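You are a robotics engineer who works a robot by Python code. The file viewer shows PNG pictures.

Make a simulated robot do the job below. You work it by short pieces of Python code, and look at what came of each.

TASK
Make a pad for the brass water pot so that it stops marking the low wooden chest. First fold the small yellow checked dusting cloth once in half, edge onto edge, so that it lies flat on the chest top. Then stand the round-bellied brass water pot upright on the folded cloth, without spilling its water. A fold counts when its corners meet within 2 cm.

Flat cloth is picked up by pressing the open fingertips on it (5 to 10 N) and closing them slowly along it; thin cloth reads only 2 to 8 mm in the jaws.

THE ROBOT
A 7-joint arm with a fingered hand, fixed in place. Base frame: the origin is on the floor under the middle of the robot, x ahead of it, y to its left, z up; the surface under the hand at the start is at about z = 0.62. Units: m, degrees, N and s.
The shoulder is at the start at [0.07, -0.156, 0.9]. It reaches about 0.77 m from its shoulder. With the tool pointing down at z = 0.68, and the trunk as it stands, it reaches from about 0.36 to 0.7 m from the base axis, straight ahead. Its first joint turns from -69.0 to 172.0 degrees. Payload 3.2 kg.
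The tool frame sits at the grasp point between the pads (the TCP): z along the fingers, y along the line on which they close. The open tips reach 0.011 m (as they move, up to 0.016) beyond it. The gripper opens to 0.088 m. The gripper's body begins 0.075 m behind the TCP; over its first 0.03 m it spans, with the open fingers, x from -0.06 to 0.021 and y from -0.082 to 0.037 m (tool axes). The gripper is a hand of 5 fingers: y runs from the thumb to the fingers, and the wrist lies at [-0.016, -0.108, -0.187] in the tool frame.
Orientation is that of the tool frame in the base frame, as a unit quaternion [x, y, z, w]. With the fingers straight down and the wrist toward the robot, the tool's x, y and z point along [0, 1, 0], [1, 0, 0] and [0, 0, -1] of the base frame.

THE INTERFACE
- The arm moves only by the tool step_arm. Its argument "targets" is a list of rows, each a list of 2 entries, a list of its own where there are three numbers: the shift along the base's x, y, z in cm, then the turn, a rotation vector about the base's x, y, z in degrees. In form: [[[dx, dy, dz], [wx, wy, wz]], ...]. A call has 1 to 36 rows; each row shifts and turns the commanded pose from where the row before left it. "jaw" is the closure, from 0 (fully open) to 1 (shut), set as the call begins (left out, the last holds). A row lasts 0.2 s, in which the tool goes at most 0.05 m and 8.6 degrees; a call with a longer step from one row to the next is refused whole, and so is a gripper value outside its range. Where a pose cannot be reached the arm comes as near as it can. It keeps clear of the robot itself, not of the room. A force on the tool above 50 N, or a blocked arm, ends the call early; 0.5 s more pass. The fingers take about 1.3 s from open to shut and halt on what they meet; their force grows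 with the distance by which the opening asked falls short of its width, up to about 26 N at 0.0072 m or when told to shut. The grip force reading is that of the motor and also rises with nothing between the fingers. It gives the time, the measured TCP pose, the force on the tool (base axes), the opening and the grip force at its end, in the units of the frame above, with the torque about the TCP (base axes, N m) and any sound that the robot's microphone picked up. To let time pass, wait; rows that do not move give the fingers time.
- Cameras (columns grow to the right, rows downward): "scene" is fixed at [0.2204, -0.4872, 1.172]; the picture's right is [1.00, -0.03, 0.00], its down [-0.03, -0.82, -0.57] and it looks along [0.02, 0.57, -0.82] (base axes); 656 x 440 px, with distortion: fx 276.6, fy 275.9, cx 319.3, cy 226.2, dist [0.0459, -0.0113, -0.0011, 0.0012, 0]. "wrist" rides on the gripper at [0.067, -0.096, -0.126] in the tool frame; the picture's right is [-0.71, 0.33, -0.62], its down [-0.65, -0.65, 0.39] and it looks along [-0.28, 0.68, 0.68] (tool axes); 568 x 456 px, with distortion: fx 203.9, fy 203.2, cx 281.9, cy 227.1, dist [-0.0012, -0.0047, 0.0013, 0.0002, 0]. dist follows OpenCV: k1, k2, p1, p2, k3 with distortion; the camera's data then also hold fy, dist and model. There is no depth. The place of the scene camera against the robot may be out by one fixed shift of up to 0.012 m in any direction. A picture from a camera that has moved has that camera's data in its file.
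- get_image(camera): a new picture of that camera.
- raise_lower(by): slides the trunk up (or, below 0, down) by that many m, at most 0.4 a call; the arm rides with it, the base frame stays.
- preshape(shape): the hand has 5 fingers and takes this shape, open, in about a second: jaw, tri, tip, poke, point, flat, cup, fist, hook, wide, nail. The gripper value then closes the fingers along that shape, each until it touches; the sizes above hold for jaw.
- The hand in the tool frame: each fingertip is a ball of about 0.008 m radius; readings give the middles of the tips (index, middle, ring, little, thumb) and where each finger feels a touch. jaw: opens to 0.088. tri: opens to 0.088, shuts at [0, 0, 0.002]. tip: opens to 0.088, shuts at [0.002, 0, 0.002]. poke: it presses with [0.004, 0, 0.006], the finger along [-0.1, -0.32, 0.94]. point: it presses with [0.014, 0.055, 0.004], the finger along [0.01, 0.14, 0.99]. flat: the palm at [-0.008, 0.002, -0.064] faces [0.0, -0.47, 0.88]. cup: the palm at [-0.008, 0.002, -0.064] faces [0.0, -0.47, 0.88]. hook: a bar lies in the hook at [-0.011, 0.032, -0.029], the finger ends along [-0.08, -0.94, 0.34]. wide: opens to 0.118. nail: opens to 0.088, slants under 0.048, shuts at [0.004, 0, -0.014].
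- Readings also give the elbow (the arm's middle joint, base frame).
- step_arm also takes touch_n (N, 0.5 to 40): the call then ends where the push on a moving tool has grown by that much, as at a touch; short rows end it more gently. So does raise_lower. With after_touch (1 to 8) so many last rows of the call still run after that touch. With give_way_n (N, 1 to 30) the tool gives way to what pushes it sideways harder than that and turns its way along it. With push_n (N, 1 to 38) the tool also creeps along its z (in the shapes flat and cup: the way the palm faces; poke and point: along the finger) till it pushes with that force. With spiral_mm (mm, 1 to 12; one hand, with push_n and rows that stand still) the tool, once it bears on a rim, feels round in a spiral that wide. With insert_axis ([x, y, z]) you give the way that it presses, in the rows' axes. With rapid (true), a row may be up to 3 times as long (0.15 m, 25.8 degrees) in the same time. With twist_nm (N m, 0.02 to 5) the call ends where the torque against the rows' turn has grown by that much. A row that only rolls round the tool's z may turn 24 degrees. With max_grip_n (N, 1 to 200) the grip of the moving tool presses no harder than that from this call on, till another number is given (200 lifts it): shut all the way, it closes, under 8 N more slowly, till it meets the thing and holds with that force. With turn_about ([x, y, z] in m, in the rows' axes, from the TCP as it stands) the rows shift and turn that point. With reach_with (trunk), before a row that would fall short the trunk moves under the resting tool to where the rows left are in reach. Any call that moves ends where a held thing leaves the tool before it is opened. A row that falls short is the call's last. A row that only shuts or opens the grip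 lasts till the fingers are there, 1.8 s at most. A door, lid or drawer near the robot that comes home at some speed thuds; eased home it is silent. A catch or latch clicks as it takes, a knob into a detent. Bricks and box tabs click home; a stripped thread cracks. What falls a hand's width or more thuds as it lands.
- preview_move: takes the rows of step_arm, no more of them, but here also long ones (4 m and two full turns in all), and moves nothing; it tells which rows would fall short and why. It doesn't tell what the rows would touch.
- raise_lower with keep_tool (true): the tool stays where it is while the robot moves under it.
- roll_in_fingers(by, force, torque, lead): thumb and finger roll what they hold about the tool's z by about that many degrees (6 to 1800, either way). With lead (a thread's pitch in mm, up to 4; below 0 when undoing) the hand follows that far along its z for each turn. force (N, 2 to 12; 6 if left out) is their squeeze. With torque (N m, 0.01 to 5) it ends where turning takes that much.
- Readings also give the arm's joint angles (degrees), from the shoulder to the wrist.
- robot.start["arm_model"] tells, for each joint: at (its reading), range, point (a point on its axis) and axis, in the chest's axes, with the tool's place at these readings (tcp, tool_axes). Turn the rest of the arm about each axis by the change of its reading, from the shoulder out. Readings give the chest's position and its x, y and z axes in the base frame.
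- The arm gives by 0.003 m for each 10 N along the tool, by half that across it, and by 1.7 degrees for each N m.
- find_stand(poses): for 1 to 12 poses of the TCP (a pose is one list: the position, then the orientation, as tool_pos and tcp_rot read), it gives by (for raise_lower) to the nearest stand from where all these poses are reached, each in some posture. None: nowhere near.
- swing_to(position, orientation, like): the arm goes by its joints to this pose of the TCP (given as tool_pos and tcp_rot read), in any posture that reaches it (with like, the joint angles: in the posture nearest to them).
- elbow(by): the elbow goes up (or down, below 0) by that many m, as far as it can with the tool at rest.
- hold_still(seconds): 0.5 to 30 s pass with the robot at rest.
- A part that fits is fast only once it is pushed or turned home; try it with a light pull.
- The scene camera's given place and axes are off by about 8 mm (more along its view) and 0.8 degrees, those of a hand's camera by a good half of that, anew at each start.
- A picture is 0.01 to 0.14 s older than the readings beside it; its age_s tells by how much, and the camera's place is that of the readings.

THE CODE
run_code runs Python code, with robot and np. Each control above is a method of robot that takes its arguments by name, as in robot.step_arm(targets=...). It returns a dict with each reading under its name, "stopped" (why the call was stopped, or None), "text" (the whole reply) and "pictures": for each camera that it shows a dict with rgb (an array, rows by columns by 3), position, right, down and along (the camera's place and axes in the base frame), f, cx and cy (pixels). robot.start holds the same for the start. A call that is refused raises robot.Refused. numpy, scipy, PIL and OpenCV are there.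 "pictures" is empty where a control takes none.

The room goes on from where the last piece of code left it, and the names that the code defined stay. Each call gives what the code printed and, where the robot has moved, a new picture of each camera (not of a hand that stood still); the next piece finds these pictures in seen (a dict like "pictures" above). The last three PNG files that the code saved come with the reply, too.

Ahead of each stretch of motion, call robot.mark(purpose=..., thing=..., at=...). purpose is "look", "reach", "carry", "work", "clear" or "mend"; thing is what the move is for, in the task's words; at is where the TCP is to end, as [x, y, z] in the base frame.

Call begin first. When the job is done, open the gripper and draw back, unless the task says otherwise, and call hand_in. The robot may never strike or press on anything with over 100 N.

Request:
begin()

```text
The code runs in /workdir/runs/start0.
time_s: 0.0
tool_pos: [0.4559, -0.2976, 0.9337]
tcp_rot: [0.706, 0.708, 0.0, -0.001]
contact_force: [-0.8, 0.1, -0.2]
wrist_torque: [0.01, 0.01, -0.06]
width: 0.0879
gripper_force: 0.2
shape: jaw
fingertips: [[0.0087, 0.0506, -0.0006], [-0.0096, 0.0522, 0.0027], [-0.0278, 0.0509, -0.0003], [-0.0462, 0.0474, -0.0198], [0.0001, -0.0525, 0.002]]
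joint angles: [169.6, -18.0, -45.0, 103.3, 51.0, -59.3, -57.5]
elbow: [0.1328, -0.0972, 1.1359]
trunk travel left (down, up): [-0.525, 0.315]
chest position: [-0.0007, -0.0014, 0.9]
chest axes: [[1.0, 0.0, -0.0003], [0.0, 1.0, 0.0011], [0.0003, -0.0011, 1.0]]
at 0 s; pictures: scene, wrist
```

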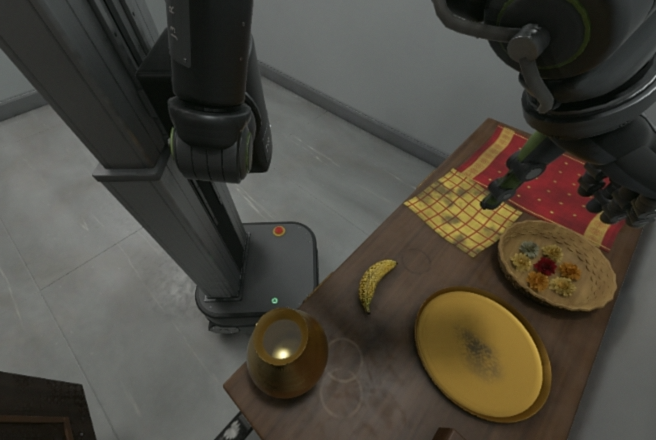

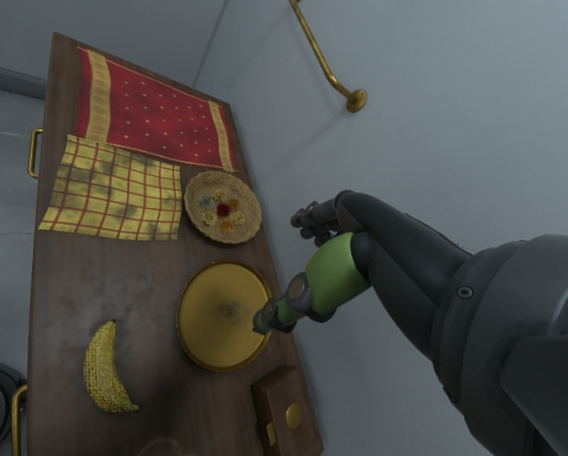

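```python
import numpy as np, cv2, json
from PIL import Image
s=robot.start
for k,v in s.items():
    if k!='pictures': print(k, v)
for c,p in s['pictures'].items():
    print(c,{k:(v if k!='rgb' else v.shape) for k,v in p.items()})
    Image.fromarray(p['rgb']).resize((p['rgb'].shape[1]*2,p['rgb'].shape[0]*2),Image.LANCZOS).save(f'{c}_big.png')
```

```text
stopped None
text time_s: 0.0
tool_pos: [0.4559, -0.2976, 0.9337]
tcp_rot: [0.706, 0.708, 0.0, -0.001]
contact_force: [-0.8, 0.1, -0.2]
wrist_torque: [0.01, 0.01, -0.06]
width: 0.0879
gripper_force: 0.2
shape: jaw
fingertips: [[0.0087, 0.0506, -0.0006], [-0.0096, 0.0522, 0.0027], [-0.0278, 0.0509, -0.0003], [-0.0462, 0.0474, -0.0198], [0.0001, -0.0525, 0.002]]
joint angles: [169.6, -18.0, -45.0, 103.3, 51.0, -59.3, -57.5]
elbow: [0.1328, -0.0972, 1.1359]
trunk travel left (down, up): [-0.525, 0.315]
chest position: [-0.0007, -0.0014, 0.9]
chest axes: [[1.0, 0.0, -0.0003], [0.0, 1.0, 0.0011], [0.0003, -0.0011, 1.0]]
time_s 0.0
tool_pos [0.4559, -0.2976, 0.9337]
tcp_rot [0.706, 0.708, 0.0, -0.001]
contact_force [-0.8, 0.1, -0.2]
wrist_torque [0.01, 0.01, -0.06]
width 0.0879
gripper_force 0.2
shape jaw
fingertips [[0.0087, 0.0506, -0.0006], [-0.0096, 0.0522, 0.0027], [-0.0278, 0.0509, -0.0003], [-0.0462, 0.0474, -0.0198], [0.0001, -0.0525, 0.002]]
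joint angles [169.6, -18.0, -45.0, 103.3, 51.0, -59.3, -57.5]
elbow [0.1328, -0.0972, 1.1359]
trunk travel left (down, up) [-0.525, 0.315]
chest position [-0.0007, -0.0014, 0.9]
chest axes [[1.0, 0.0, -0.0003], [0.0, 1.0, 0.0011], [0.0003, -0.0011, 1.0]]
arm_model {'at': [169.6, -18.02, -44.96, 103.33, 50.99, -59.26, -57.5], 'range': [[-66.0, 170.0], [-23.0, 147.0], [-147.0, 147.0], [2.0, 144.0], [-164.0, 164.0], [-115.0, 115.0], [-172.0, 172.0]], 'point': [[0.0697, -0.0891, 0.0004], [0.0697, -0.1547, 0.0004], [0.0825, -0.1316, 0.0702], [0.133, -0.0965, 0.2353], [0.2079, -0.1626, 0.2489], [0.3469, -0.3118, 0.2222], [0.38, -0.3118, 0.1783]], 'axis': [[0.0, -1.0, 0.0011], [0.9836, -0.0002, -0.1802], [0.1714, 0.3104, 0.935], [0.6556, 0.6725, -0.3434], [0.6761, -0.7253, -0.1297], [-0.674, -0.5377, -0.5066], [0.6015, -0.0012, -0.7989]], 'slides': [False, False, False, False, False, False, False], 'tcp': [0.4546, -0.2958, 0.0353], 'tool_axes': [[0.0003, 1.0, -0.0013], [1.0, -0.0003, -0.0004], [-0.0004, -0.0013, -1.0]]}
scene {'position': array([ 0.2204, -0.4872,  1.172 ]), 'right': array([ 0.9994, -0.034 ,  0.    ]), 'down': array([-0.0279, -0.8197, -0.5721]), 'along': array([ 0.0195,  0.5717, -0.8202]), 'f': 276.6, 'cx': 319.3, 'cy': 226.2, 'fy': 275.9, 'dist': array([ 0.0459, -0.0113, -0.0011,  0.0012,  0.    ]), 'model': 'radial', 'age_s': 0.054, 'rgb': (440, 656, 3)}
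wrist {'position': array([ 0.359 , -0.2301,  1.0597]), 'right': array([ 0.3313, -0.7084,  0.6232]), 'down': array([-0.6555, -0.6479, -0.388 ]), 'along': array([ 0.6787, -0.2799, -0.679 ]), 'f': 203.9, 'cx': 281.9, 'cy': 227.1, 'fy': 203.2, 'dist': array([-0.0012, -0.0047,  0.0013,  0.0002,  0.    ]), 'model': 'radial', 'age_s': 0.046, 'rgb': (456, 568, 3)}
at 0 s; pictures: scene_big.png, wrist_big.png
```

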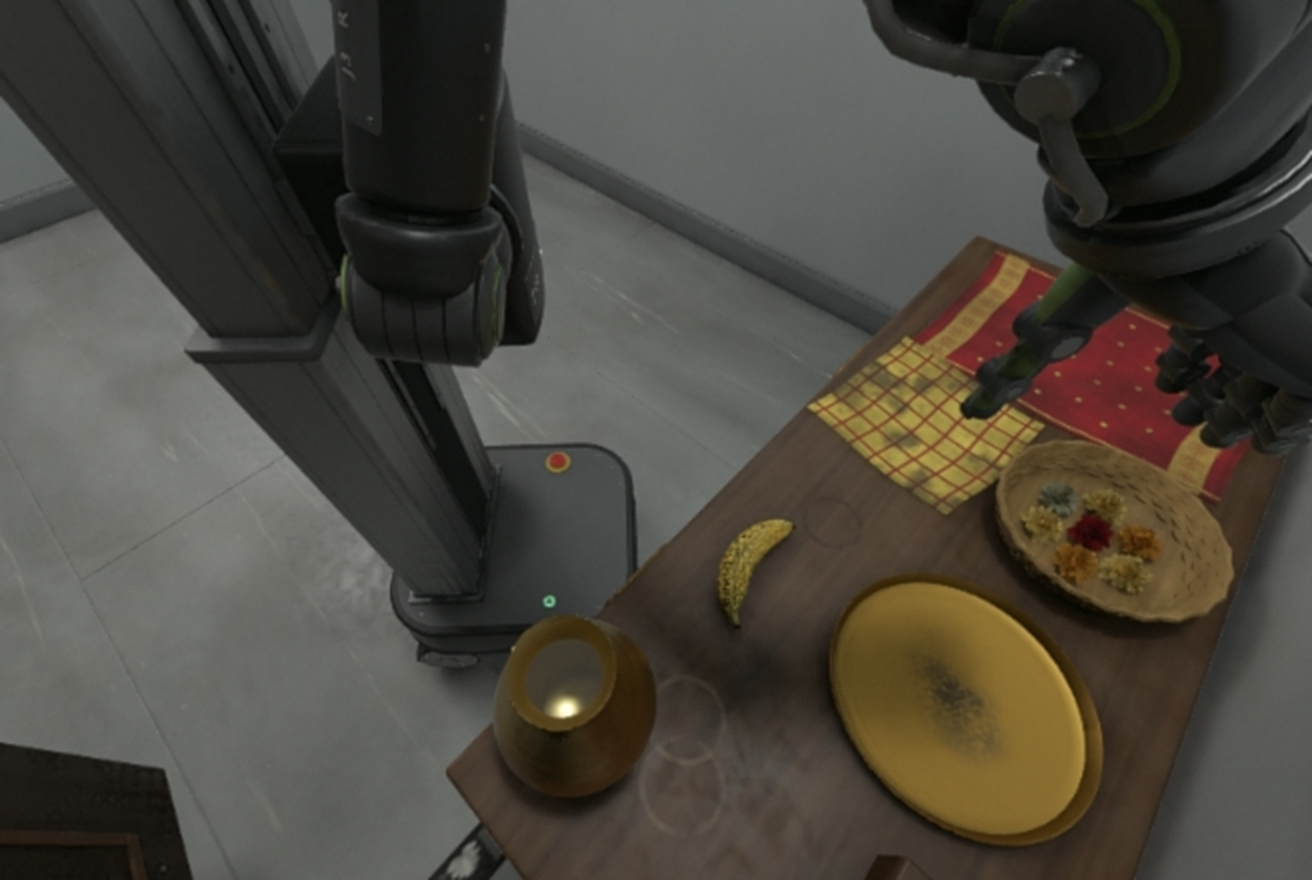

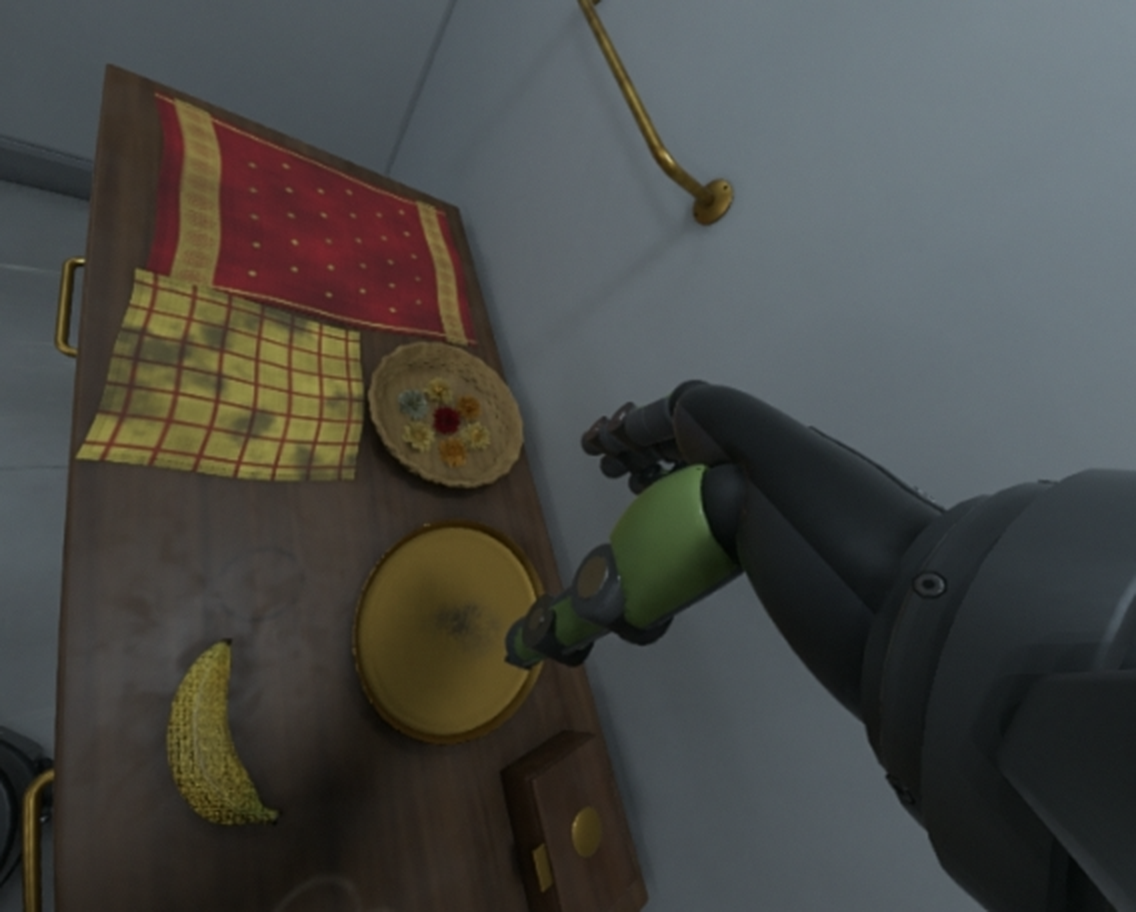

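```python
from scipy.spatial.transform import Rotation as R
def KD(p):
    return np.array([[p['f'],0,p['cx']],[0,p.get('fy',p['f']),p['cy']],[0,0,1.]]), np.array(p['dist'],float)
def RC(p): return np.stack([p['right'],p['down'],p['along']],1).astype(float)
def ray(p,uv):
    K,D=KD(p)
    n=cv2.undistortPointsIter(np.array(uv,float).reshape(-1,1,2),K,D,None,None,(3,100,1e-10)).reshape(-1,2)
    d=np.c_[n,np.ones(len(n))]@RC(p).T
    return d/np.linalg.norm(d,axis=1,keepdims=True)
def bp(p,uv,z):
    d=ray(p,uv); o=np.array(p['position'])
    return o+d*((z-o[2])/d[:,2:3])
def proj(p,X):
    K,D=KD(p); X=np.array(X,float).reshape(-1,3)
    c=(X-p['position'])@RC(p)
    return cv2.projectPoints(c,np.zeros(3),np.zeros(3),K,D)[0].reshape(-1,2)
def tri(ps,uvs):
    A=np.zeros((3,3));b=np.zeros(3);L=[]
    for p,uv in zip(ps,uvs):
        d=ray(p,[uv])[0];M=np.eye(3)-np.outer(d,d);A+=M;b+=M@p['position'];L.append((M,p['position']))
    X=np.linalg.solve(A,b)
    return X,[float(np.linalg.norm(M@(X-o))) for M,o in L]
def ortho(p,z,x0,x1,y0,y1,res=0.001,grid=0.05,name=None):
    xs=np.arange(x0,x1,res); ys=np.arange(y1,y0,-res)
    XX,YY=np.meshgrid(xs,ys)
    P=np.stack([XX,YY,np.full_like(XX,z)],-1).reshape(-1,3)
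    uv=proj(p,P).reshape(XX.shape+(2,)).astype(np.float32)
    im=cv2.remap(p['rgb'],uv[...,0],uv[...,1],cv2.INTER_CUBIC)
    im=np.clip(im.astype(float)*1.4,0,255).astype(np.uint8)
    if grid:
        for x in np.arange(np.ceil(x0/grid)*grid,x1,grid):
            c=int(round((x-x0)/res)); cv2.putText(im,f'{x:.2f}',(c+2,12),0,0.4,(0,255,255),1)
            for y in np.arange(np.ceil(y0/grid)*grid,y1,grid):
                r=int(round((y1-y)/res)); cv2.drawMarker(im,(c,r),(0,255,255),cv2.MARKER_CROSS,6,1)
        for y in np.arange(np.ceil(y0/grid)*grid,y1,grid):
            r=int(round((y1-y)/res)); cv2.putText(im,f'{y:.2f}',(2,r-2),0,0.4,(0,255,255),1)
    if name: Image.fromarray(im).save(name)
    return im
def crop(p,u0,v0,u1,v1,k,name,gain=1.3):
    im=cv2.resize(p['rgb'][v0:v1,u0:u1],None,fx=k,fy=k,interpolation=cv2.INTER_CUBIC)
    im=np.clip(im.astype(float)*gain,0,255).astype(np.uint8)
    st=10 if k>=5 else 20
    for u in range((u0+st-1)//st*st,u1,st):
        c=int((u-u0+.5)*k); cv2.line(im,(c,0),(c,6),(0,255,255)); cv2.putText(im,str(u),(c-10,18),0,0.35,(0,255,255))
    for v in range((v0+st-1)//st*st,v1,st):
        r=int((v-v0+.5)*k); cv2.line(im,(0,r),(6,r),(0,255,255)); cv2.putText(im,str(v),(8,r+4),0,0.35,(0,255,255))
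    Image.fromarray(im).save(name)
S0=s['pictures']['scene'];W0=s['pictures']['wrist']
pairs={'A near-left':((404,203),(39,229)),'B':((453.5,168),(68,134.5)),'C':((522.5,212),(180,166)),'D':((473,256.5),(177,239.5)),
'chestcorner':((489,118),(54,32)),'ban tip':((397.5,262.5),(115,320)),'ban stem':((368.5,313),(139,408)),'redflower':((545,266),(223,210))}
for k,(a,b) in pairs.items():
    X,e=tri([S0,W0],[a,b]); print(k,X.round(4),np.round(e,4),bp(S0,[a],.62).round(3),bp(W0,[b],.62).round(3))
ortho(S0,.62,0.05,0.95,-0.65,0.45,name='o1.png')
ortho(W0,.62,0.05,0.95,-0.65,0.45,name='o2.png')
crop(S0,225,290,345,410,8,'pot.png',1.6)
```

```text
A near-left [ 0.4348 -0.0729  0.664 ] [0.0001 0.0001] [[ 0.453 -0.037  0.62 ]] [[ 0.443 -0.055  0.62 ]]
B [0.5667 0.0185 0.6842] [0.0038 0.0038] [[0.617 0.084 0.62 ]] [[0.598 0.062 0.62 ]]
C [ 0.6934 -0.1057  0.6569] [0.0055 0.0055] [[ 0.735 -0.077  0.62 ]] [[ 0.716 -0.094  0.62 ]]
D [ 0.5493 -0.213   0.6514] [0.0033 0.0033] [[ 0.573 -0.197  0.62 ]] [[ 0.56  -0.211  0.62 ]]
chestcorner [0.7051 0.1908 0.6998] [0.0075 0.0075] [[0.798 0.307 0.62 ]] [[0.771 0.283 0.62 ]]
ban tip [ 0.3897 -0.2283  0.6622] [0.0002 0.0002] [[ 0.404 -0.207  0.62 ]] [[ 0.393 -0.228  0.62 ]]
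ban stem [ 0.3185 -0.3283  0.6561] [0.0015 0.0015] [[ 0.324 -0.316  0.62 ]] [[ 0.316 -0.338  0.62 ]]
redflower [ 0.6784 -0.2413  0.6544] [0.0052 0.0052] [[ 0.716 -0.224  0.62 ]] [[ 0.699 -0.241  0.62 ]]
at 0 s; pictures: o1.png, o2.png, pot.png
```

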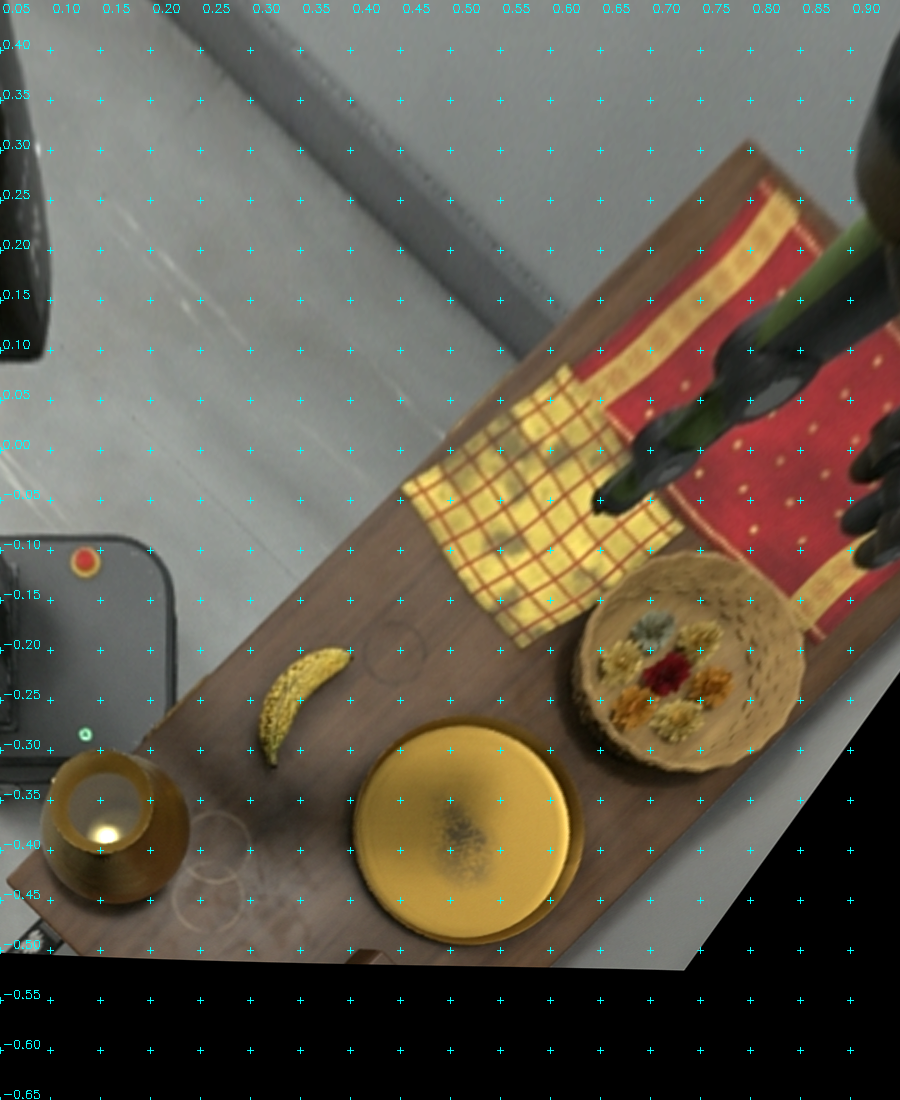

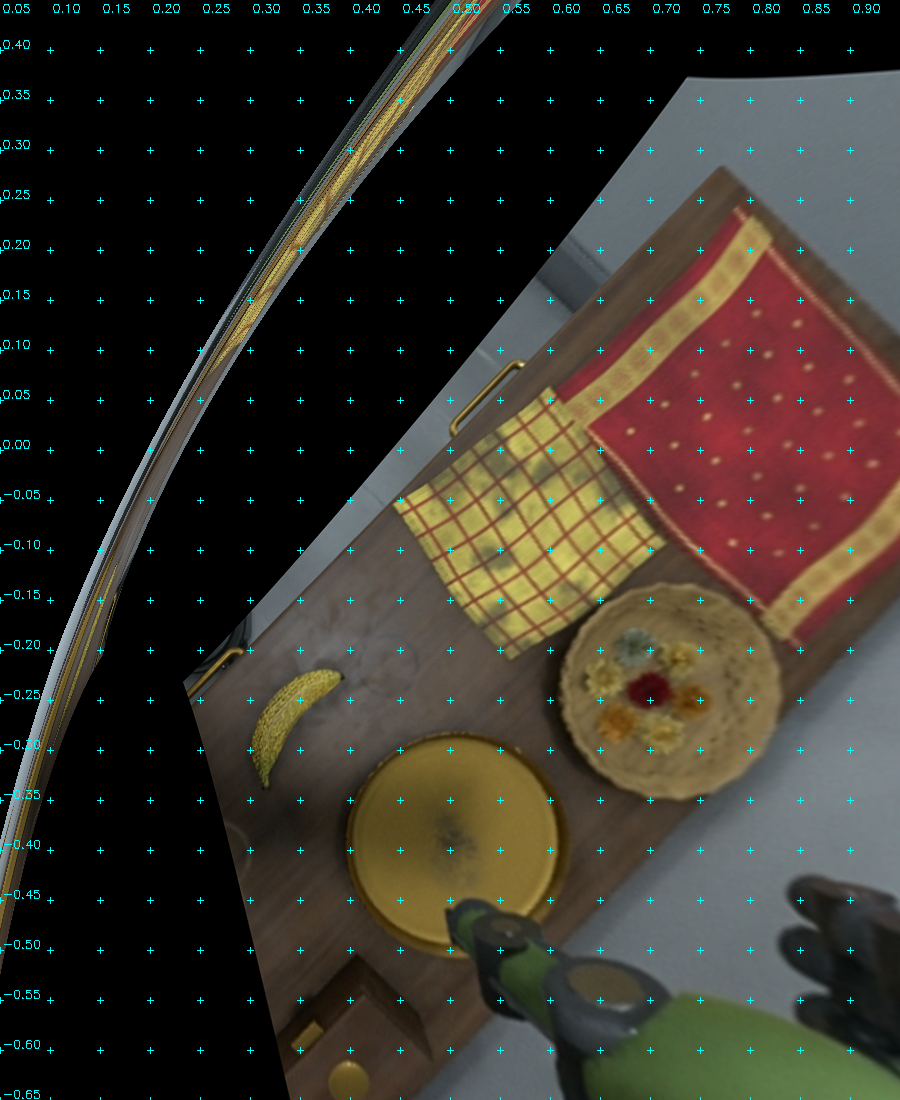

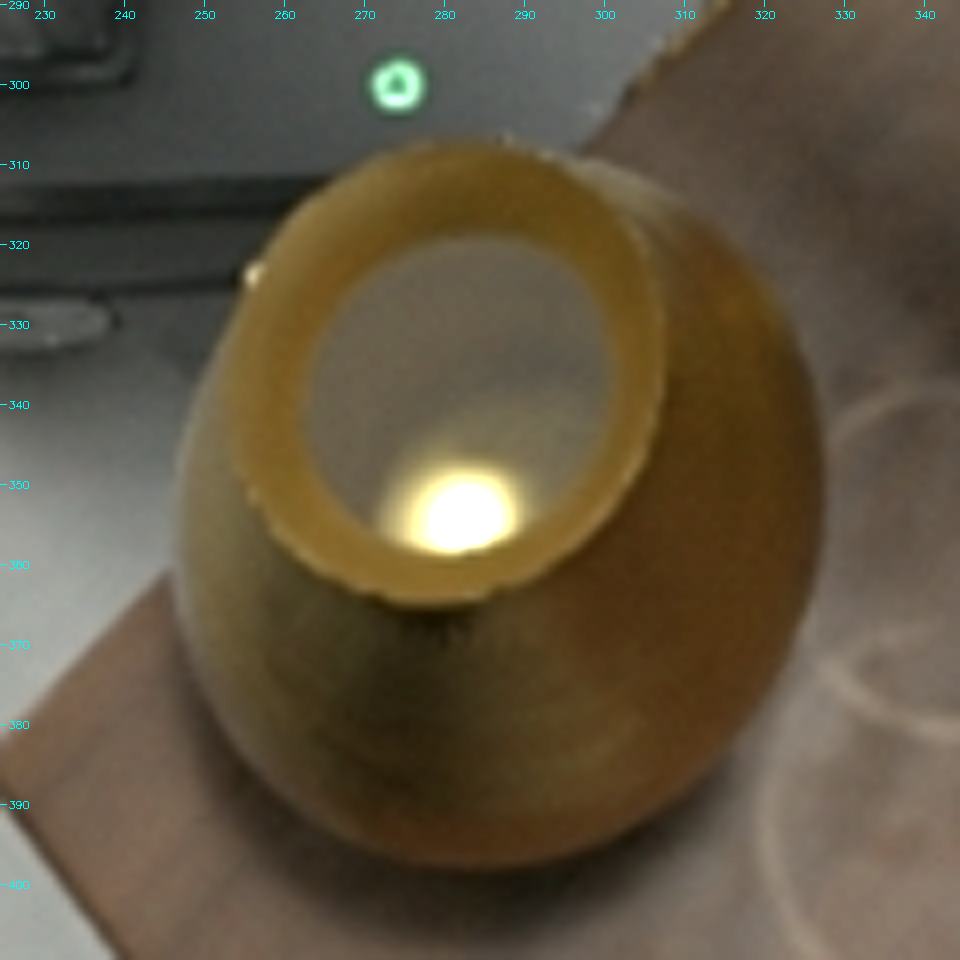

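```python
last=dict(s)
log=[]
def Rq(r=None):
    r=r or last; return R.from_quat(r['tcp_rot'])
def Pp(r=None):
    r=r or last; return np.array(r['tool_pos'],float)
R0=R.from_matrix(np.array([[0,1,0],[1,0,0],[0,0,-1.]]).T)
def down(yaw,tiltx=0,tilty=0):
    return R.from_euler('z',yaw,degrees=True)*R0*R.from_euler('xy',[tiltx,tilty],degrees=True)
def rows_from(poses,p0=None,r0=None):
    p=Pp() if p0 is None else np.array(p0,float); r=Rq() if r0 is None else r0; rows=[]
    for q,rr in poses:
        q=np.array(q,float)
        rows.append([[float(x) for x in (q-p)*100],[float(x) for x in (rr*r.inv()).as_rotvec(degrees=True)]]); p=q; r=rr
    return rows
def ease(n):
    t=np.arange(1,n+1)/n
    return 0.5-0.5*np.cos(np.pi*t)
def line(p1,r1,n=None,p0=None,r0=None,v=0.04,w=7):
    p0=Pp() if p0 is None else np.array(p0,float); r0=Rq() if r0 is None else r0; p1=np.array(p1,float)
    rv=(r1*r0.inv()).as_rotvec()
    if n is None: n=int(max(2,np.ceil(np.pi/2*max(np.linalg.norm(p1-p0)/v,np.degrees(np.linalg.norm(rv))/w))))
    return [(p0+(p1-p0)*t,R.from_rotvec(rv*t)*r0) for t in ease(n)]
def show(r,keys=('time_s','stopped','tool_pos','tcp_rot','contact_force','wrist_torque','width','gripper_force','fingertips','joint angles')):
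    print('stopped:',r['stopped']); print(r['text'])
def step(rows,quiet=False,**kw):
    global last
    r=robot.step_arm(targets=rows,**kw); last=r; log.append(r)
    if not quiet: show(r)
    return r
Z=[[0,0,0],[0,0,0]]
A=np.array([0.443,-0.055]);B=np.array([0.598,0.062]);C=np.array([0.716,-0.094]);D=np.array([0.56,-0.211])
u=((B+C)-(A+D));u/=np.linalg.norm(u);yaw=np.degrees(np.arctan2(u[1],u[0]));print(u,yaw)
g=(B+C)/2-0.03*u
hov=np.r_[g-0.01*u,0.72]
P=line(hov,down(yaw))
print(len(P))
e=(A+D)/2
P2=P+[(np.r_[g,0.63],down(yaw)),(np.r_[(g+e)/2,0.73],down(yaw)),(np.r_[e,0.64],down(yaw,0))]
print(robot.preview_move(targets=rows_from(P2))['text'])
crop(W0,25,120,200,255,6,'c.png')
```

```text
[0.79907408 0.60123258] 36.95822611571559
15
every row is in reach
fingertips at the last pose, as now bent (base frame): [[0.535, -0.095, 0.642], [0.548, -0.109, 0.638], [0.558, -0.124, 0.642], [0.566, -0.141, 0.661], [0.459, -0.163, 0.639]]
at 0 s; pictures: scene, wrist, c.png
```

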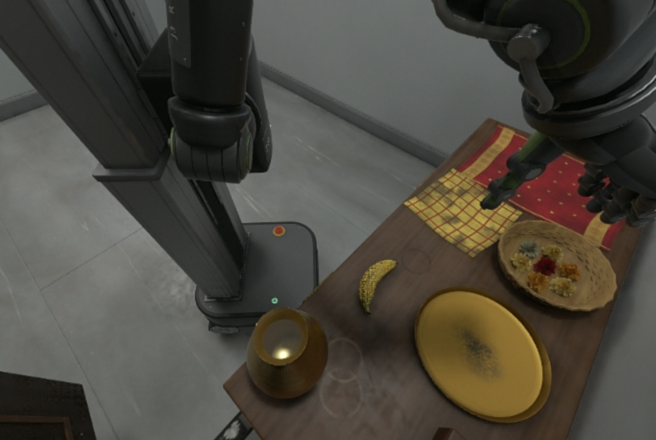

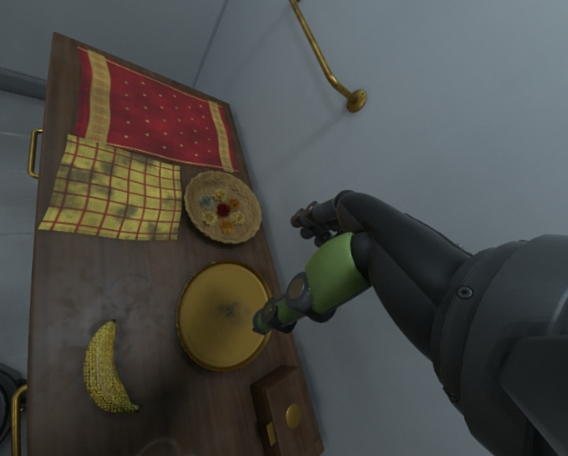

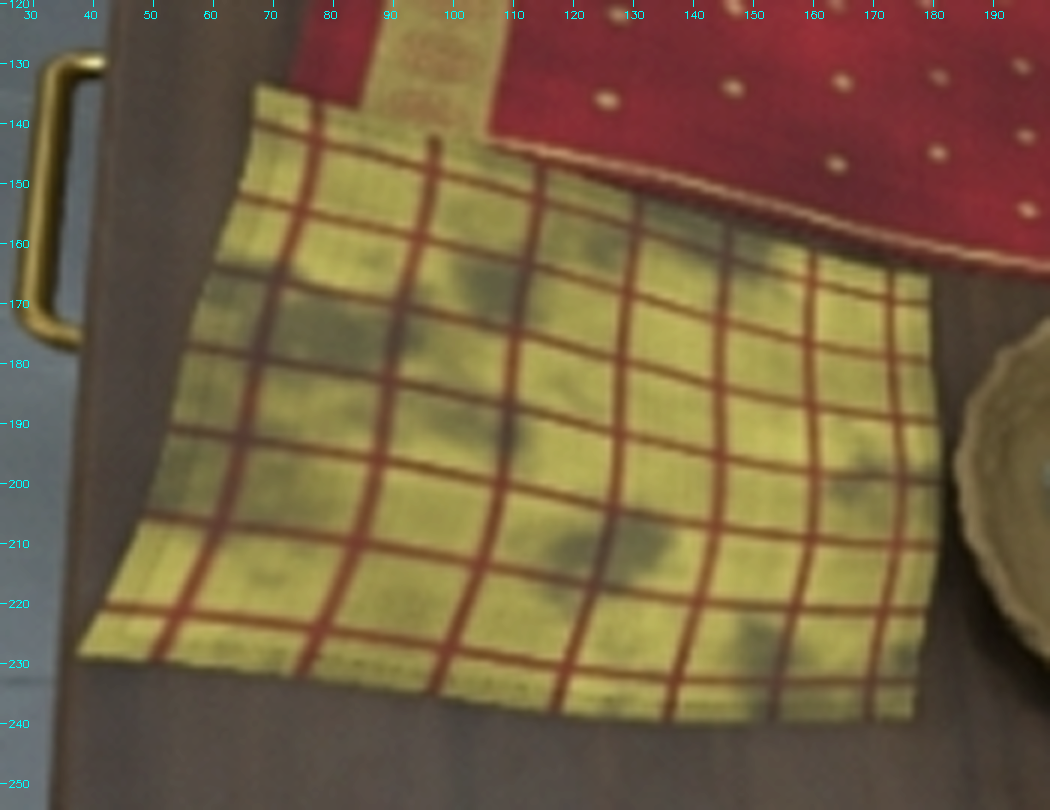

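```python
robot.mark(purpose='reach',thing='yellow checked dusting cloth',at=[float(g[0]),float(g[1]),0.63])
r=step(rows_from(P),jaw=0.5)
```

```text
stopped: None
time_s: 4.3
tool_pos: [0.6254, -0.0395, 0.7211]
tcp_rot: [0.448, 0.894, 0.0, 0.001]
contact_force: [0.1, 0.5, 0.7]
wrist_torque: [-0.01, -0.01, 0.02]
width: 0.0431
gripper_force: 0.1
shape: jaw
fingertips: [[0.0096, 0.0288, 0.0023], [-0.0103, 0.0294, 0.0037], [-0.0285, 0.0299, -0.0001], [-0.0442, 0.0289, -0.0131], [0.0001, -0.0308, 0.0032]]
joint angles: [131.1, -10.7, -5.4, 72.6, 53.4, -35.7, -67.6]
elbow: [0.2711, -0.1101, 1.0379]
joints allow a turn about the tool's z of: [10.0, -40.0]
trunk travel left (down, up): [-0.525, 0.315]
chest position: [0.0014, -0.0005, 0.8992]
chest axes: [[1.0, 0.0, -0.0011], [0.0, 1.0, 0.0007], [0.0011, -0.0007, 1.0]]
at 4 s; pictures: scene, wrist
```

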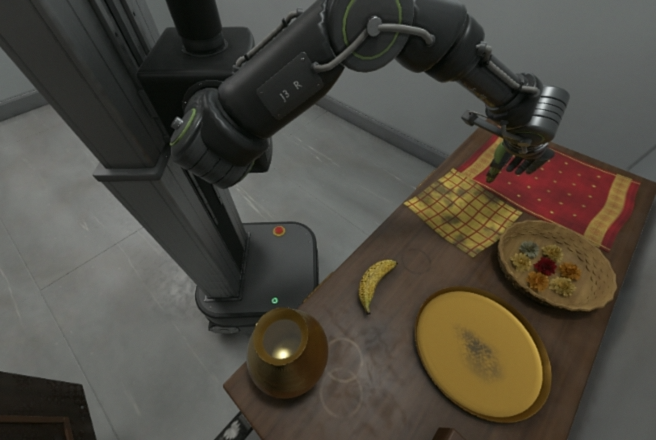

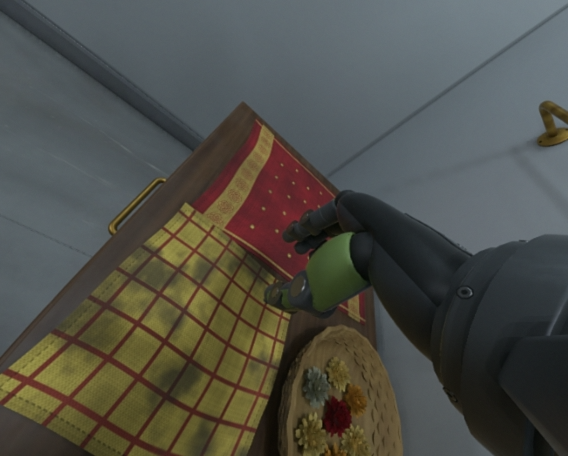

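```python
W1=seen['wrist'];S1=seen['scene']
def gray(im): return cv2.cvtColor(im,cv2.COLOR_RGB2GRAY).astype(np.float32)
def hp(a): return cv2.GaussianBlur(a,(0,0),1.2)-cv2.GaussianBlur(a,(0,0),8)
for z in np.arange(0.60,0.66,0.005):
    a=hp(gray(ortho(W0,z,0.5,0.66,-0.14,0.0,grid=0)));b=hp(gray(ortho(W1,z,0.5,0.66,-0.14,0.0,grid=0)))
    m=cv2.matchTemplate(a,b[14:-14,14:-14],cv2.TM_CCOEFF_NORMED);_,mx,_,l=cv2.minMaxLoc(m)
    print(round(z,3),round(mx,3),(l[0]-14,l[1]-14),round(float(m[14,14]),3))
ortho(W1,.62,0.40,0.80,-0.28,0.12,res=0.0004,name='o1.png')
crop(W1,140,180,320,360,6,'c.png')
```

```text
0.6 0.811 (-7, 1) 0.03
0.605 0.871 (-7, 4) 0.182
0.61 0.927 (-8, 6) 0.334
0.615 0.95 (-9, 8) 0.346
0.62 0.952 (-10, 11) 0.207
0.625 0.917 (-11, 13) 0.004
0.63 0.774 (-11, 14) -0.153
0.635 0.568 (9, 1) -0.219
0.64 0.501 (8, 4) -0.132
0.645 0.434 (-8, -14) 0.041
0.65 0.402 (-9, -12) 0.079
0.655 0.338 (-9, -8) -0.012
0.66 0.278 (-10, -5) -0.106
at 4 s; pictures: o1.png, c.png
```

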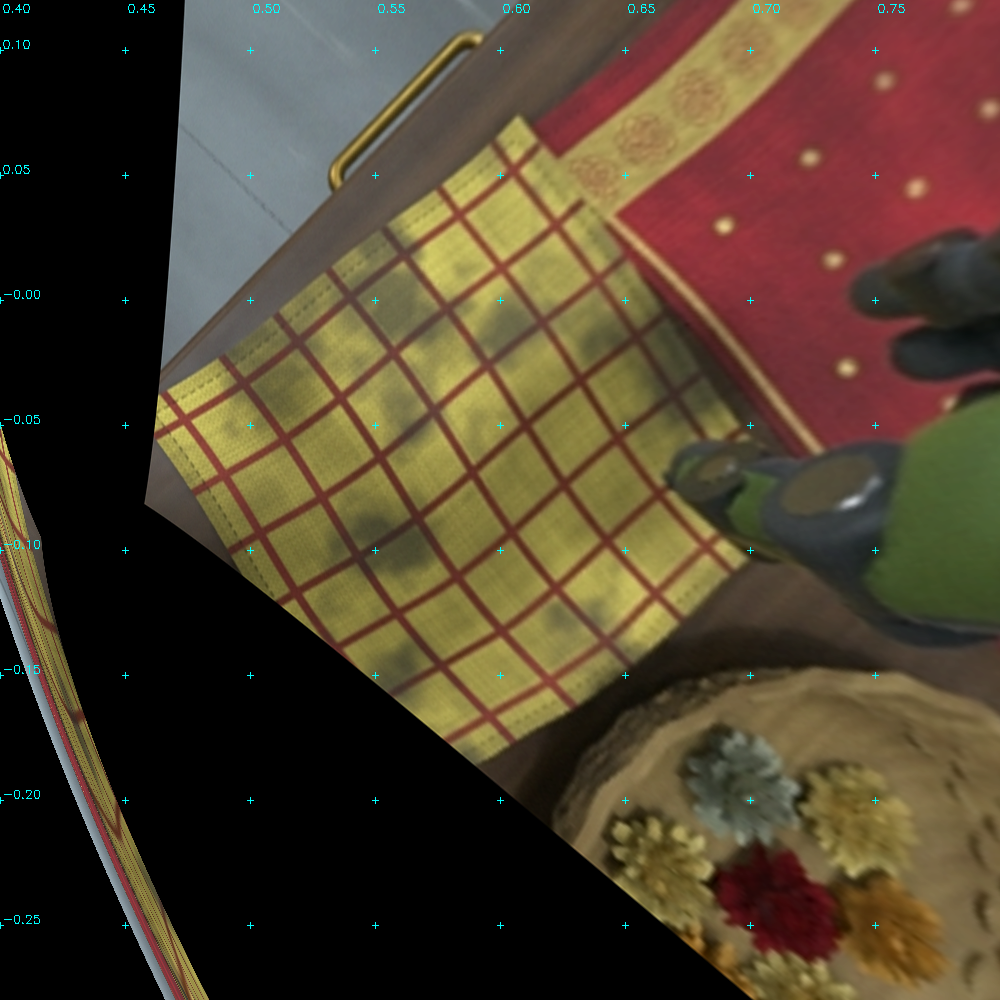

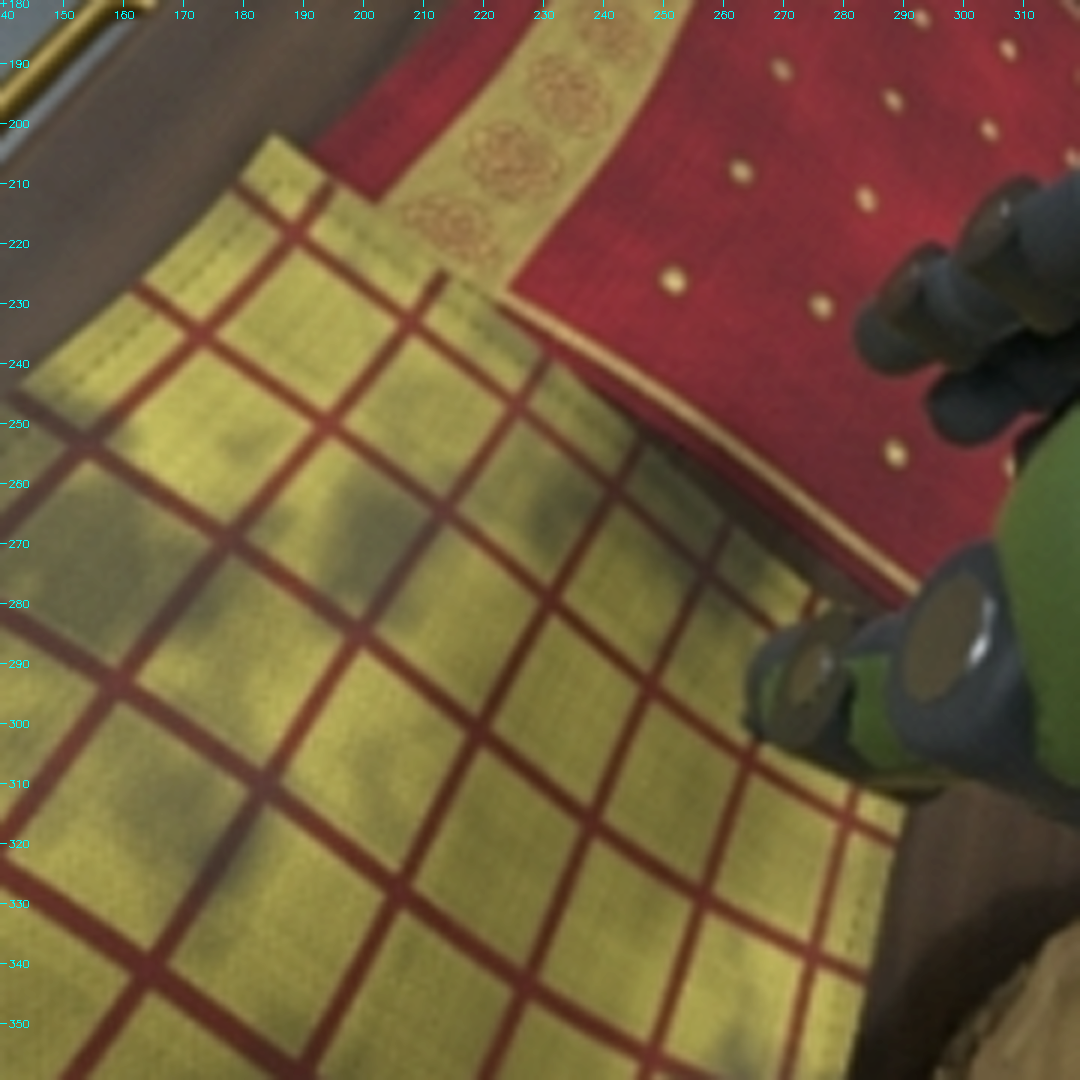

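```python
from scipy.optimize import least_squares
views={'W0':(W0,dict(s)),'W1':(W1,dict(last)),'S0':(S1,None)}
x0,x1,y0,y1,res=0.40,1.0,-0.28,0.30,0.001
def oxy(c,r): return np.array([x0+c*res,y1-r*res,0.62])
O={k:hp(gray(ortho(v[0],.62,x0,x1,y0,y1,res=res,grid=0))) for k,v in views.items()}
# points picked in W1's top view
def w2(px,py): return (0.40+px*0.0004,0.12-py*0.0004)
pts=[w2(*q) for q in [(512,170),(458,215),(403,256),(350,298),(298,342),(245,384),(557,225),(501,268),(448,311),(393,355),(341,398),(285,441),(599,281),(544,323),(489,366),(434,412),(381,458),(323,495),(581,381),(526,424),(472,472),(419,518),(358,553),(619,439),(564,484),(512,533),(458,577),(395,612),(608,542),(556,587),(503,631),(443,666),(600,640),(549,680),(724,226),(811,158),(834,260),(917,188),(885,81),(600,205)]]
def match(Oa,Ob,c,r,guess,h=16,sr=8):
    t=Oa[r-h:r+h+1,c-h:c+h+1]; c2=c+guess[0]; r2=r+guess[1]
    m=cv2.matchTemplate(Ob[r2-h-sr:r2+h+sr+1,c2-h-sr:c2+h+sr+1],t,cv2.TM_CCOEFF_NORMED)
    _,mx,_,l=cv2.minMaxLoc(m)
    if min(l)==0 or max(l)==2*sr: return None
    i,j=l
    dx=0.5*(m[j,i-1]-m[j,i+1])/(m[j,i-1]-2*m[j,i]+m[j,i+1]); dy=0.5*(m[j-1,i]-m[j+1,i])/(m[j-1,i]-2*m[j,i]+m[j+1,i])
    return c2+i-sr+dx,r2+j-sr+dy,mx
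obs=[]
for i,(x,y) in enumerate(pts):
    c=int(round((x-x0)/res));r_=int(round((y1-y)/res))
    obs.append((i,'W1',proj(W1,oxy(c,r_))[0]))
    out=[]
    for k,gu in (('W0',(-10,11)),('S0',(6,-8))):
        m=match(O['W1'],O[k],c,r_,gu,sr=10)
        if m and m[2]>0.6: obs.append((i,k,proj(views[k][0],oxy(m[0],m[1]))[0])); out.append((k,round(m[0]-c,1),round(m[1]-r_,1),round(m[2],2)))
    print(i,round(x,3),round(y,3),[(a,float(b),float(c_),float(d)) for a,b,c_,d in out])
```

```text
0 0.605 0.052 [('W0', -9.399999618530273, 10.0, 0.98), ('S0', 6.300000190734863, -9.699999809265137, 0.93)]
1 0.583 0.034 [('W0', -9.699999809265137, 10.300000190734863, 0.98), ('S0', 4.699999809265137, -8.899999618530273, 0.92)]
2 0.561 0.018 [('W0', -9.800000190734863, 10.199999809265137, 0.99), ('S0', 3.799999952316284, -8.600000381469727, 0.94)]
3 0.54 0.001 [('W0', -10.0, 10.300000190734863, 0.98), ('S0', 2.299999952316284, -7.900000095367432, 0.94)]
4 0.519 -0.017 [('W0', -10.199999809265137, 10.300000190734863, 0.96), ('S0', 1.2000000476837158, -7.300000190734863, 0.91)]
5 0.498 -0.034 [('W0', -10.300000190734863, 10.100000381469727, 0.97), ('S0', -0.10000000149011612, -7.300000190734863, 0.93)]
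6 0.623 0.03 [('W0', -9.5, 10.199999809265137, 0.96), ('S0', 6.599999904632568, -8.5, 0.89)]
7 0.6 0.013 [('W0', -9.899999618530273, 10.5, 0.96), ('S0', 4.900000095367432, -7.5, 0.9)]
8 0.579 -0.004 [('W0', -9.800000190734863, 10.399999618530273, 0.97), ('S0', 4.099999904632568, -7.199999809265137, 0.94)]
9 0.557 -0.022 [('W0', -10.100000381469727, 10.5, 0.97), ('S0', 2.700000047683716, -6.800000190734863, 0.94)]
10 0.536 -0.039 [('W0', -10.199999809265137, 10.5, 0.96), ('S0', 1.5, -6.199999809265137, 0.92)]
11 0.514 -0.056 [('W0', -10.5, 10.699999809265137, 0.95), ('S0', 0.4000000059604645, -5.699999809265137, 0.93)]
12 0.64 0.008 [('W0', -9.600000381469727, 10.399999618530273, 0.94), ('S0', 6.900000095367432, -7.199999809265137, 0.89)]
13 0.618 -0.009 [('W0', -9.699999809265137, 10.699999809265137, 0.97), ('S0', 5.5, -6.199999809265137, 0.93)]
14 0.596 -0.026 [('W0', -9.699999809265137, 10.699999809265137, 0.97), ('S0', 4.400000095367432, -6.199999809265137, 0.94)]
15 0.574 -0.045 [('W0', -9.899999618530273, 10.699999809265137, 0.98), ('S0', 3.0999999046325684, -5.400000095367432, 0.94)]
16 0.552 -0.063 [('W0', -10.100000381469727, 10.699999809265137, 0.98), ('S0', 2.0, -5.099999904632568, 0.95)]
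17 0.529 -0.078 [('W0', -10.399999618530273, 10.699999809265137, 0.96), ('S0', 0.800000011920929, -4.699999809265137, 0.93)]
18 0.632 -0.032 [('W0', -9.699999809265137, 10.800000190734863, 0.96), ('S0', 5.900000095367432, -5.599999904632568, 0.94)]
19 0.61 -0.05 [('W0', -9.600000381469727, 10.699999809265137, 0.96), ('S0', 4.800000190734863, -5.300000190734863, 0.95)]
20 0.589 -0.069 [('W0', -9.800000190734863, 10.899999618530273, 0.97), ('S0', 3.700000047683716, -4.699999809265137, 0.93)]
21 0.568 -0.087 [('W0', -9.899999618530273, 10.899999618530273, 0.98), ('S0', 2.5, -3.9000000953674316, 0.95)]
22 0.543 -0.101 [('W0', -10.100000381469727, 10.800000190734863, 0.98), ('S0', 1.2999999523162842, -3.9000000953674316, 0.95)]
23 0.648 -0.056 [('W0', -9.600000381469727, 10.800000190734863, 0.96), ('S0', 6.099999904632568, -4.5, 0.94)]
24 0.626 -0.074 [('W0', -9.600000381469727, 10.800000190734863, 0.96), ('S0', 5.199999809265137, -4.099999904632568, 0.95)]
25 0.605 -0.093 [('W0', -9.800000190734863, 10.899999618530273, 0.97), ('S0', 4.0, -3.4000000953674316, 0.95)]
26 0.583 -0.111 [('W0', -9.699999809265137, 10.5, 0.96), ('S0', 3.200000047683716, -3.700000047683716, 0.94)]
27 0.558 -0.125 [('W0', -10.0, 10.800000190734863, 0.96), ('S0', 1.7000000476837158, -3.0, 0.94)]
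28 0.643 -0.097 [('W0', -9.5, 10.899999618530273, 0.95), ('S0', 5.400000095367432, -2.9000000953674316, 0.94)]
29 0.622 -0.115 [('W0', -9.800000190734863, 11.0, 0.96), ('S0', 4.599999904632568, -2.799999952316284, 0.94)]
30 0.601 -0.132 [('W0', -9.600000381469727, 10.699999809265137, 0.96), ('S0', 3.700000047683716, -2.799999952316284, 0.93)]
31 0.577 -0.146 [('W0', -9.699999809265137, 10.899999618530273, 0.92), ('S0', 2.200000047683716, -1.7999999523162842, 0.91)]
32 0.64 -0.136 [('W0', -9.600000381469727, 10.300000190734863, 0.91), ('S0', 5.800000190734863, -2.700000047683716, 0.79)]
33 0.62 -0.152 [('W0', -10.100000381469727, 10.600000381469727, 0.96), ('S0', 3.9000000953674316, -2.0, 0.94)]
34 0.69 0.03 [('W0', -9.399999618530273, 10.600000381469727, 0.97)]
35 0.724 0.057 [('W0', -9.5, 10.899999618530273, 0.97)]
36 0.734 0.016 [('W0', -9.5, 10.800000190734863, 0.91), ('S0', 10.300000190734863, -5.800000190734863, 0.87)]
37 0.767 0.045 [('W0', -9.600000381469727, 11.199999809265137, 0.97)]
38 0.754 0.088 [('W0', -9.300000190734863, 11.0, 0.98)]
39 0.64 0.038 [('W0', -9.300000190734863, 10.300000190734863, 0.96), ('S0', 7.0, -8.300000190734863, 0.87)]
at 4 s; pictures: none, as the robot has not moved
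```

```python
def adj(p,x,iswrist=True):
    q=dict(p); Rm=RC(p); U,_,Vt=np.linalg.svd(Rm); Rm=U@Vt
    R2=Rm@R.from_rotvec(x[3:6]).as_matrix()
    q['position']=np.array(p['position'])+Rm@x[:3]; q['right'],q['down'],q['along']=R2.T
    return q
def solve(views,obs,npts,zprior=(0.62,0.02),extra=None,sw=(0.003,0.35),ss=(0.006,0.6),X0=None):
    def unpack(x): return x[:6],x[6:12],x[12],x[13:].reshape(-1,2)
    byv={k:([o[0] for o in obs if o[1]==k],np.array([o[2] for o in obs if o[1]==k])) for k in views}
    def f(x):
        w,sc,z,P=unpack(x); out=[w[:3]/sw[0],np.degrees(w[3:])/sw[1],sc[:3]/ss[0],np.degrees(sc[3:])/ss[1],[(z-zprior[0])/zprior[1]]]
        for k,(idx,uv) in byv.items():
            if len(idx)==0: continue
            cam=adj(views[k][0],w if k[0]=='W' else sc)
            out.append(((proj(cam,np.c_[P[idx],np.full(len(idx),z)])-uv)/0.4).ravel())
        if extra: out.append(extra(w,sc))
        return np.concatenate(out)
    x=np.r_[np.zeros(12),0.62,np.array(X0).ravel()]
    so=least_squares(f,x,x_scale=0.003)
    cov=np.linalg.inv(so.jac.T@so.jac)
    return unpack(so.x),np.sqrt(np.diag(cov)),so
(w,sc,zt,PP),sd,so=solve(views,obs,len(pts),X0=pts)
print('w',w[:3].round(4),np.degrees(w[3:]).round(2),'sc',sc[:3].round(4),np.degrees(sc[3:]).round(2),'z',zt,sd[12],'rms',np.sqrt(np.mean(so.fun[13:]**2))*.4)
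print((PP-np.array(pts))[[0,5,18,33]].round(4),sd[13:17])
def tips(r=None):
    r=r or last; return Pp(r)+Rq(r).apply(np.array(r['fingertips']))
for nm,cam in (('raw',W1),('adj',adj(W1,w))): print(nm,proj(cam,tips()).round(1).tolist())
for nm,cam in (('raw',S1),('adj',adj(S1,sc))): print(nm,proj(cam,tips()).round(1).tolist())
for nm,cam in (('raw',S0),('adj',adj(S0,sc))): print(nm,proj(cam,tips(s)).round(1).tolist())
crop(W1,250,190,350,320,8,'c.png',2.2)
crop(S1,470,130,570,200,10,'c2.png',2.2)
crop(S0,465,150,656,240,6,'c3.png',2.2)
```

```text
w [-0.0023 -0.002  -0.0043] [ 0.5  -0.27  0.73] sc [-0.0017  0.0081  0.0044] [ 0.15 -0.3  -0.26] z 0.6123211938424602 0.0030770865859016784 rms 0.06928525357398539
[[ 0.      0.0101]
 [-0.0056  0.0056]
 [-0.0003  0.0062]
 [-0.0012  0.0017]] [0.0026506  0.00201851 0.0025168  0.00192753]
raw [[284.7, 234.9], [298.6, 248.3], [314.2, 258.3], [335.1, 265.3], [266.9, 298.3]]
adj [[288.2, 238.6], [301.9, 251.5], [317.4, 261.1], [338.0, 267.8], [272.3, 301.1]]
raw [[495.6, 165.5], [503.5, 170.5], [512.3, 173.6], [522.5, 173.3], [483.8, 180.0]]
adj [[500.0, 162.9], [508.0, 167.9], [516.9, 170.9], [527.4, 170.6], [488.1, 177.3]]
raw [[573.3, 194.6], [582.1, 209.4], [593.5, 221.5], [619.0, 225.4], [479.8, 205.2]]
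adj [[581.7, 188.3], [590.9, 203.3], [602.8, 215.4], [629.7, 218.6], [486.0, 198.8]]
at 4 s; pictures: c.png, c2.png, c3.png
```

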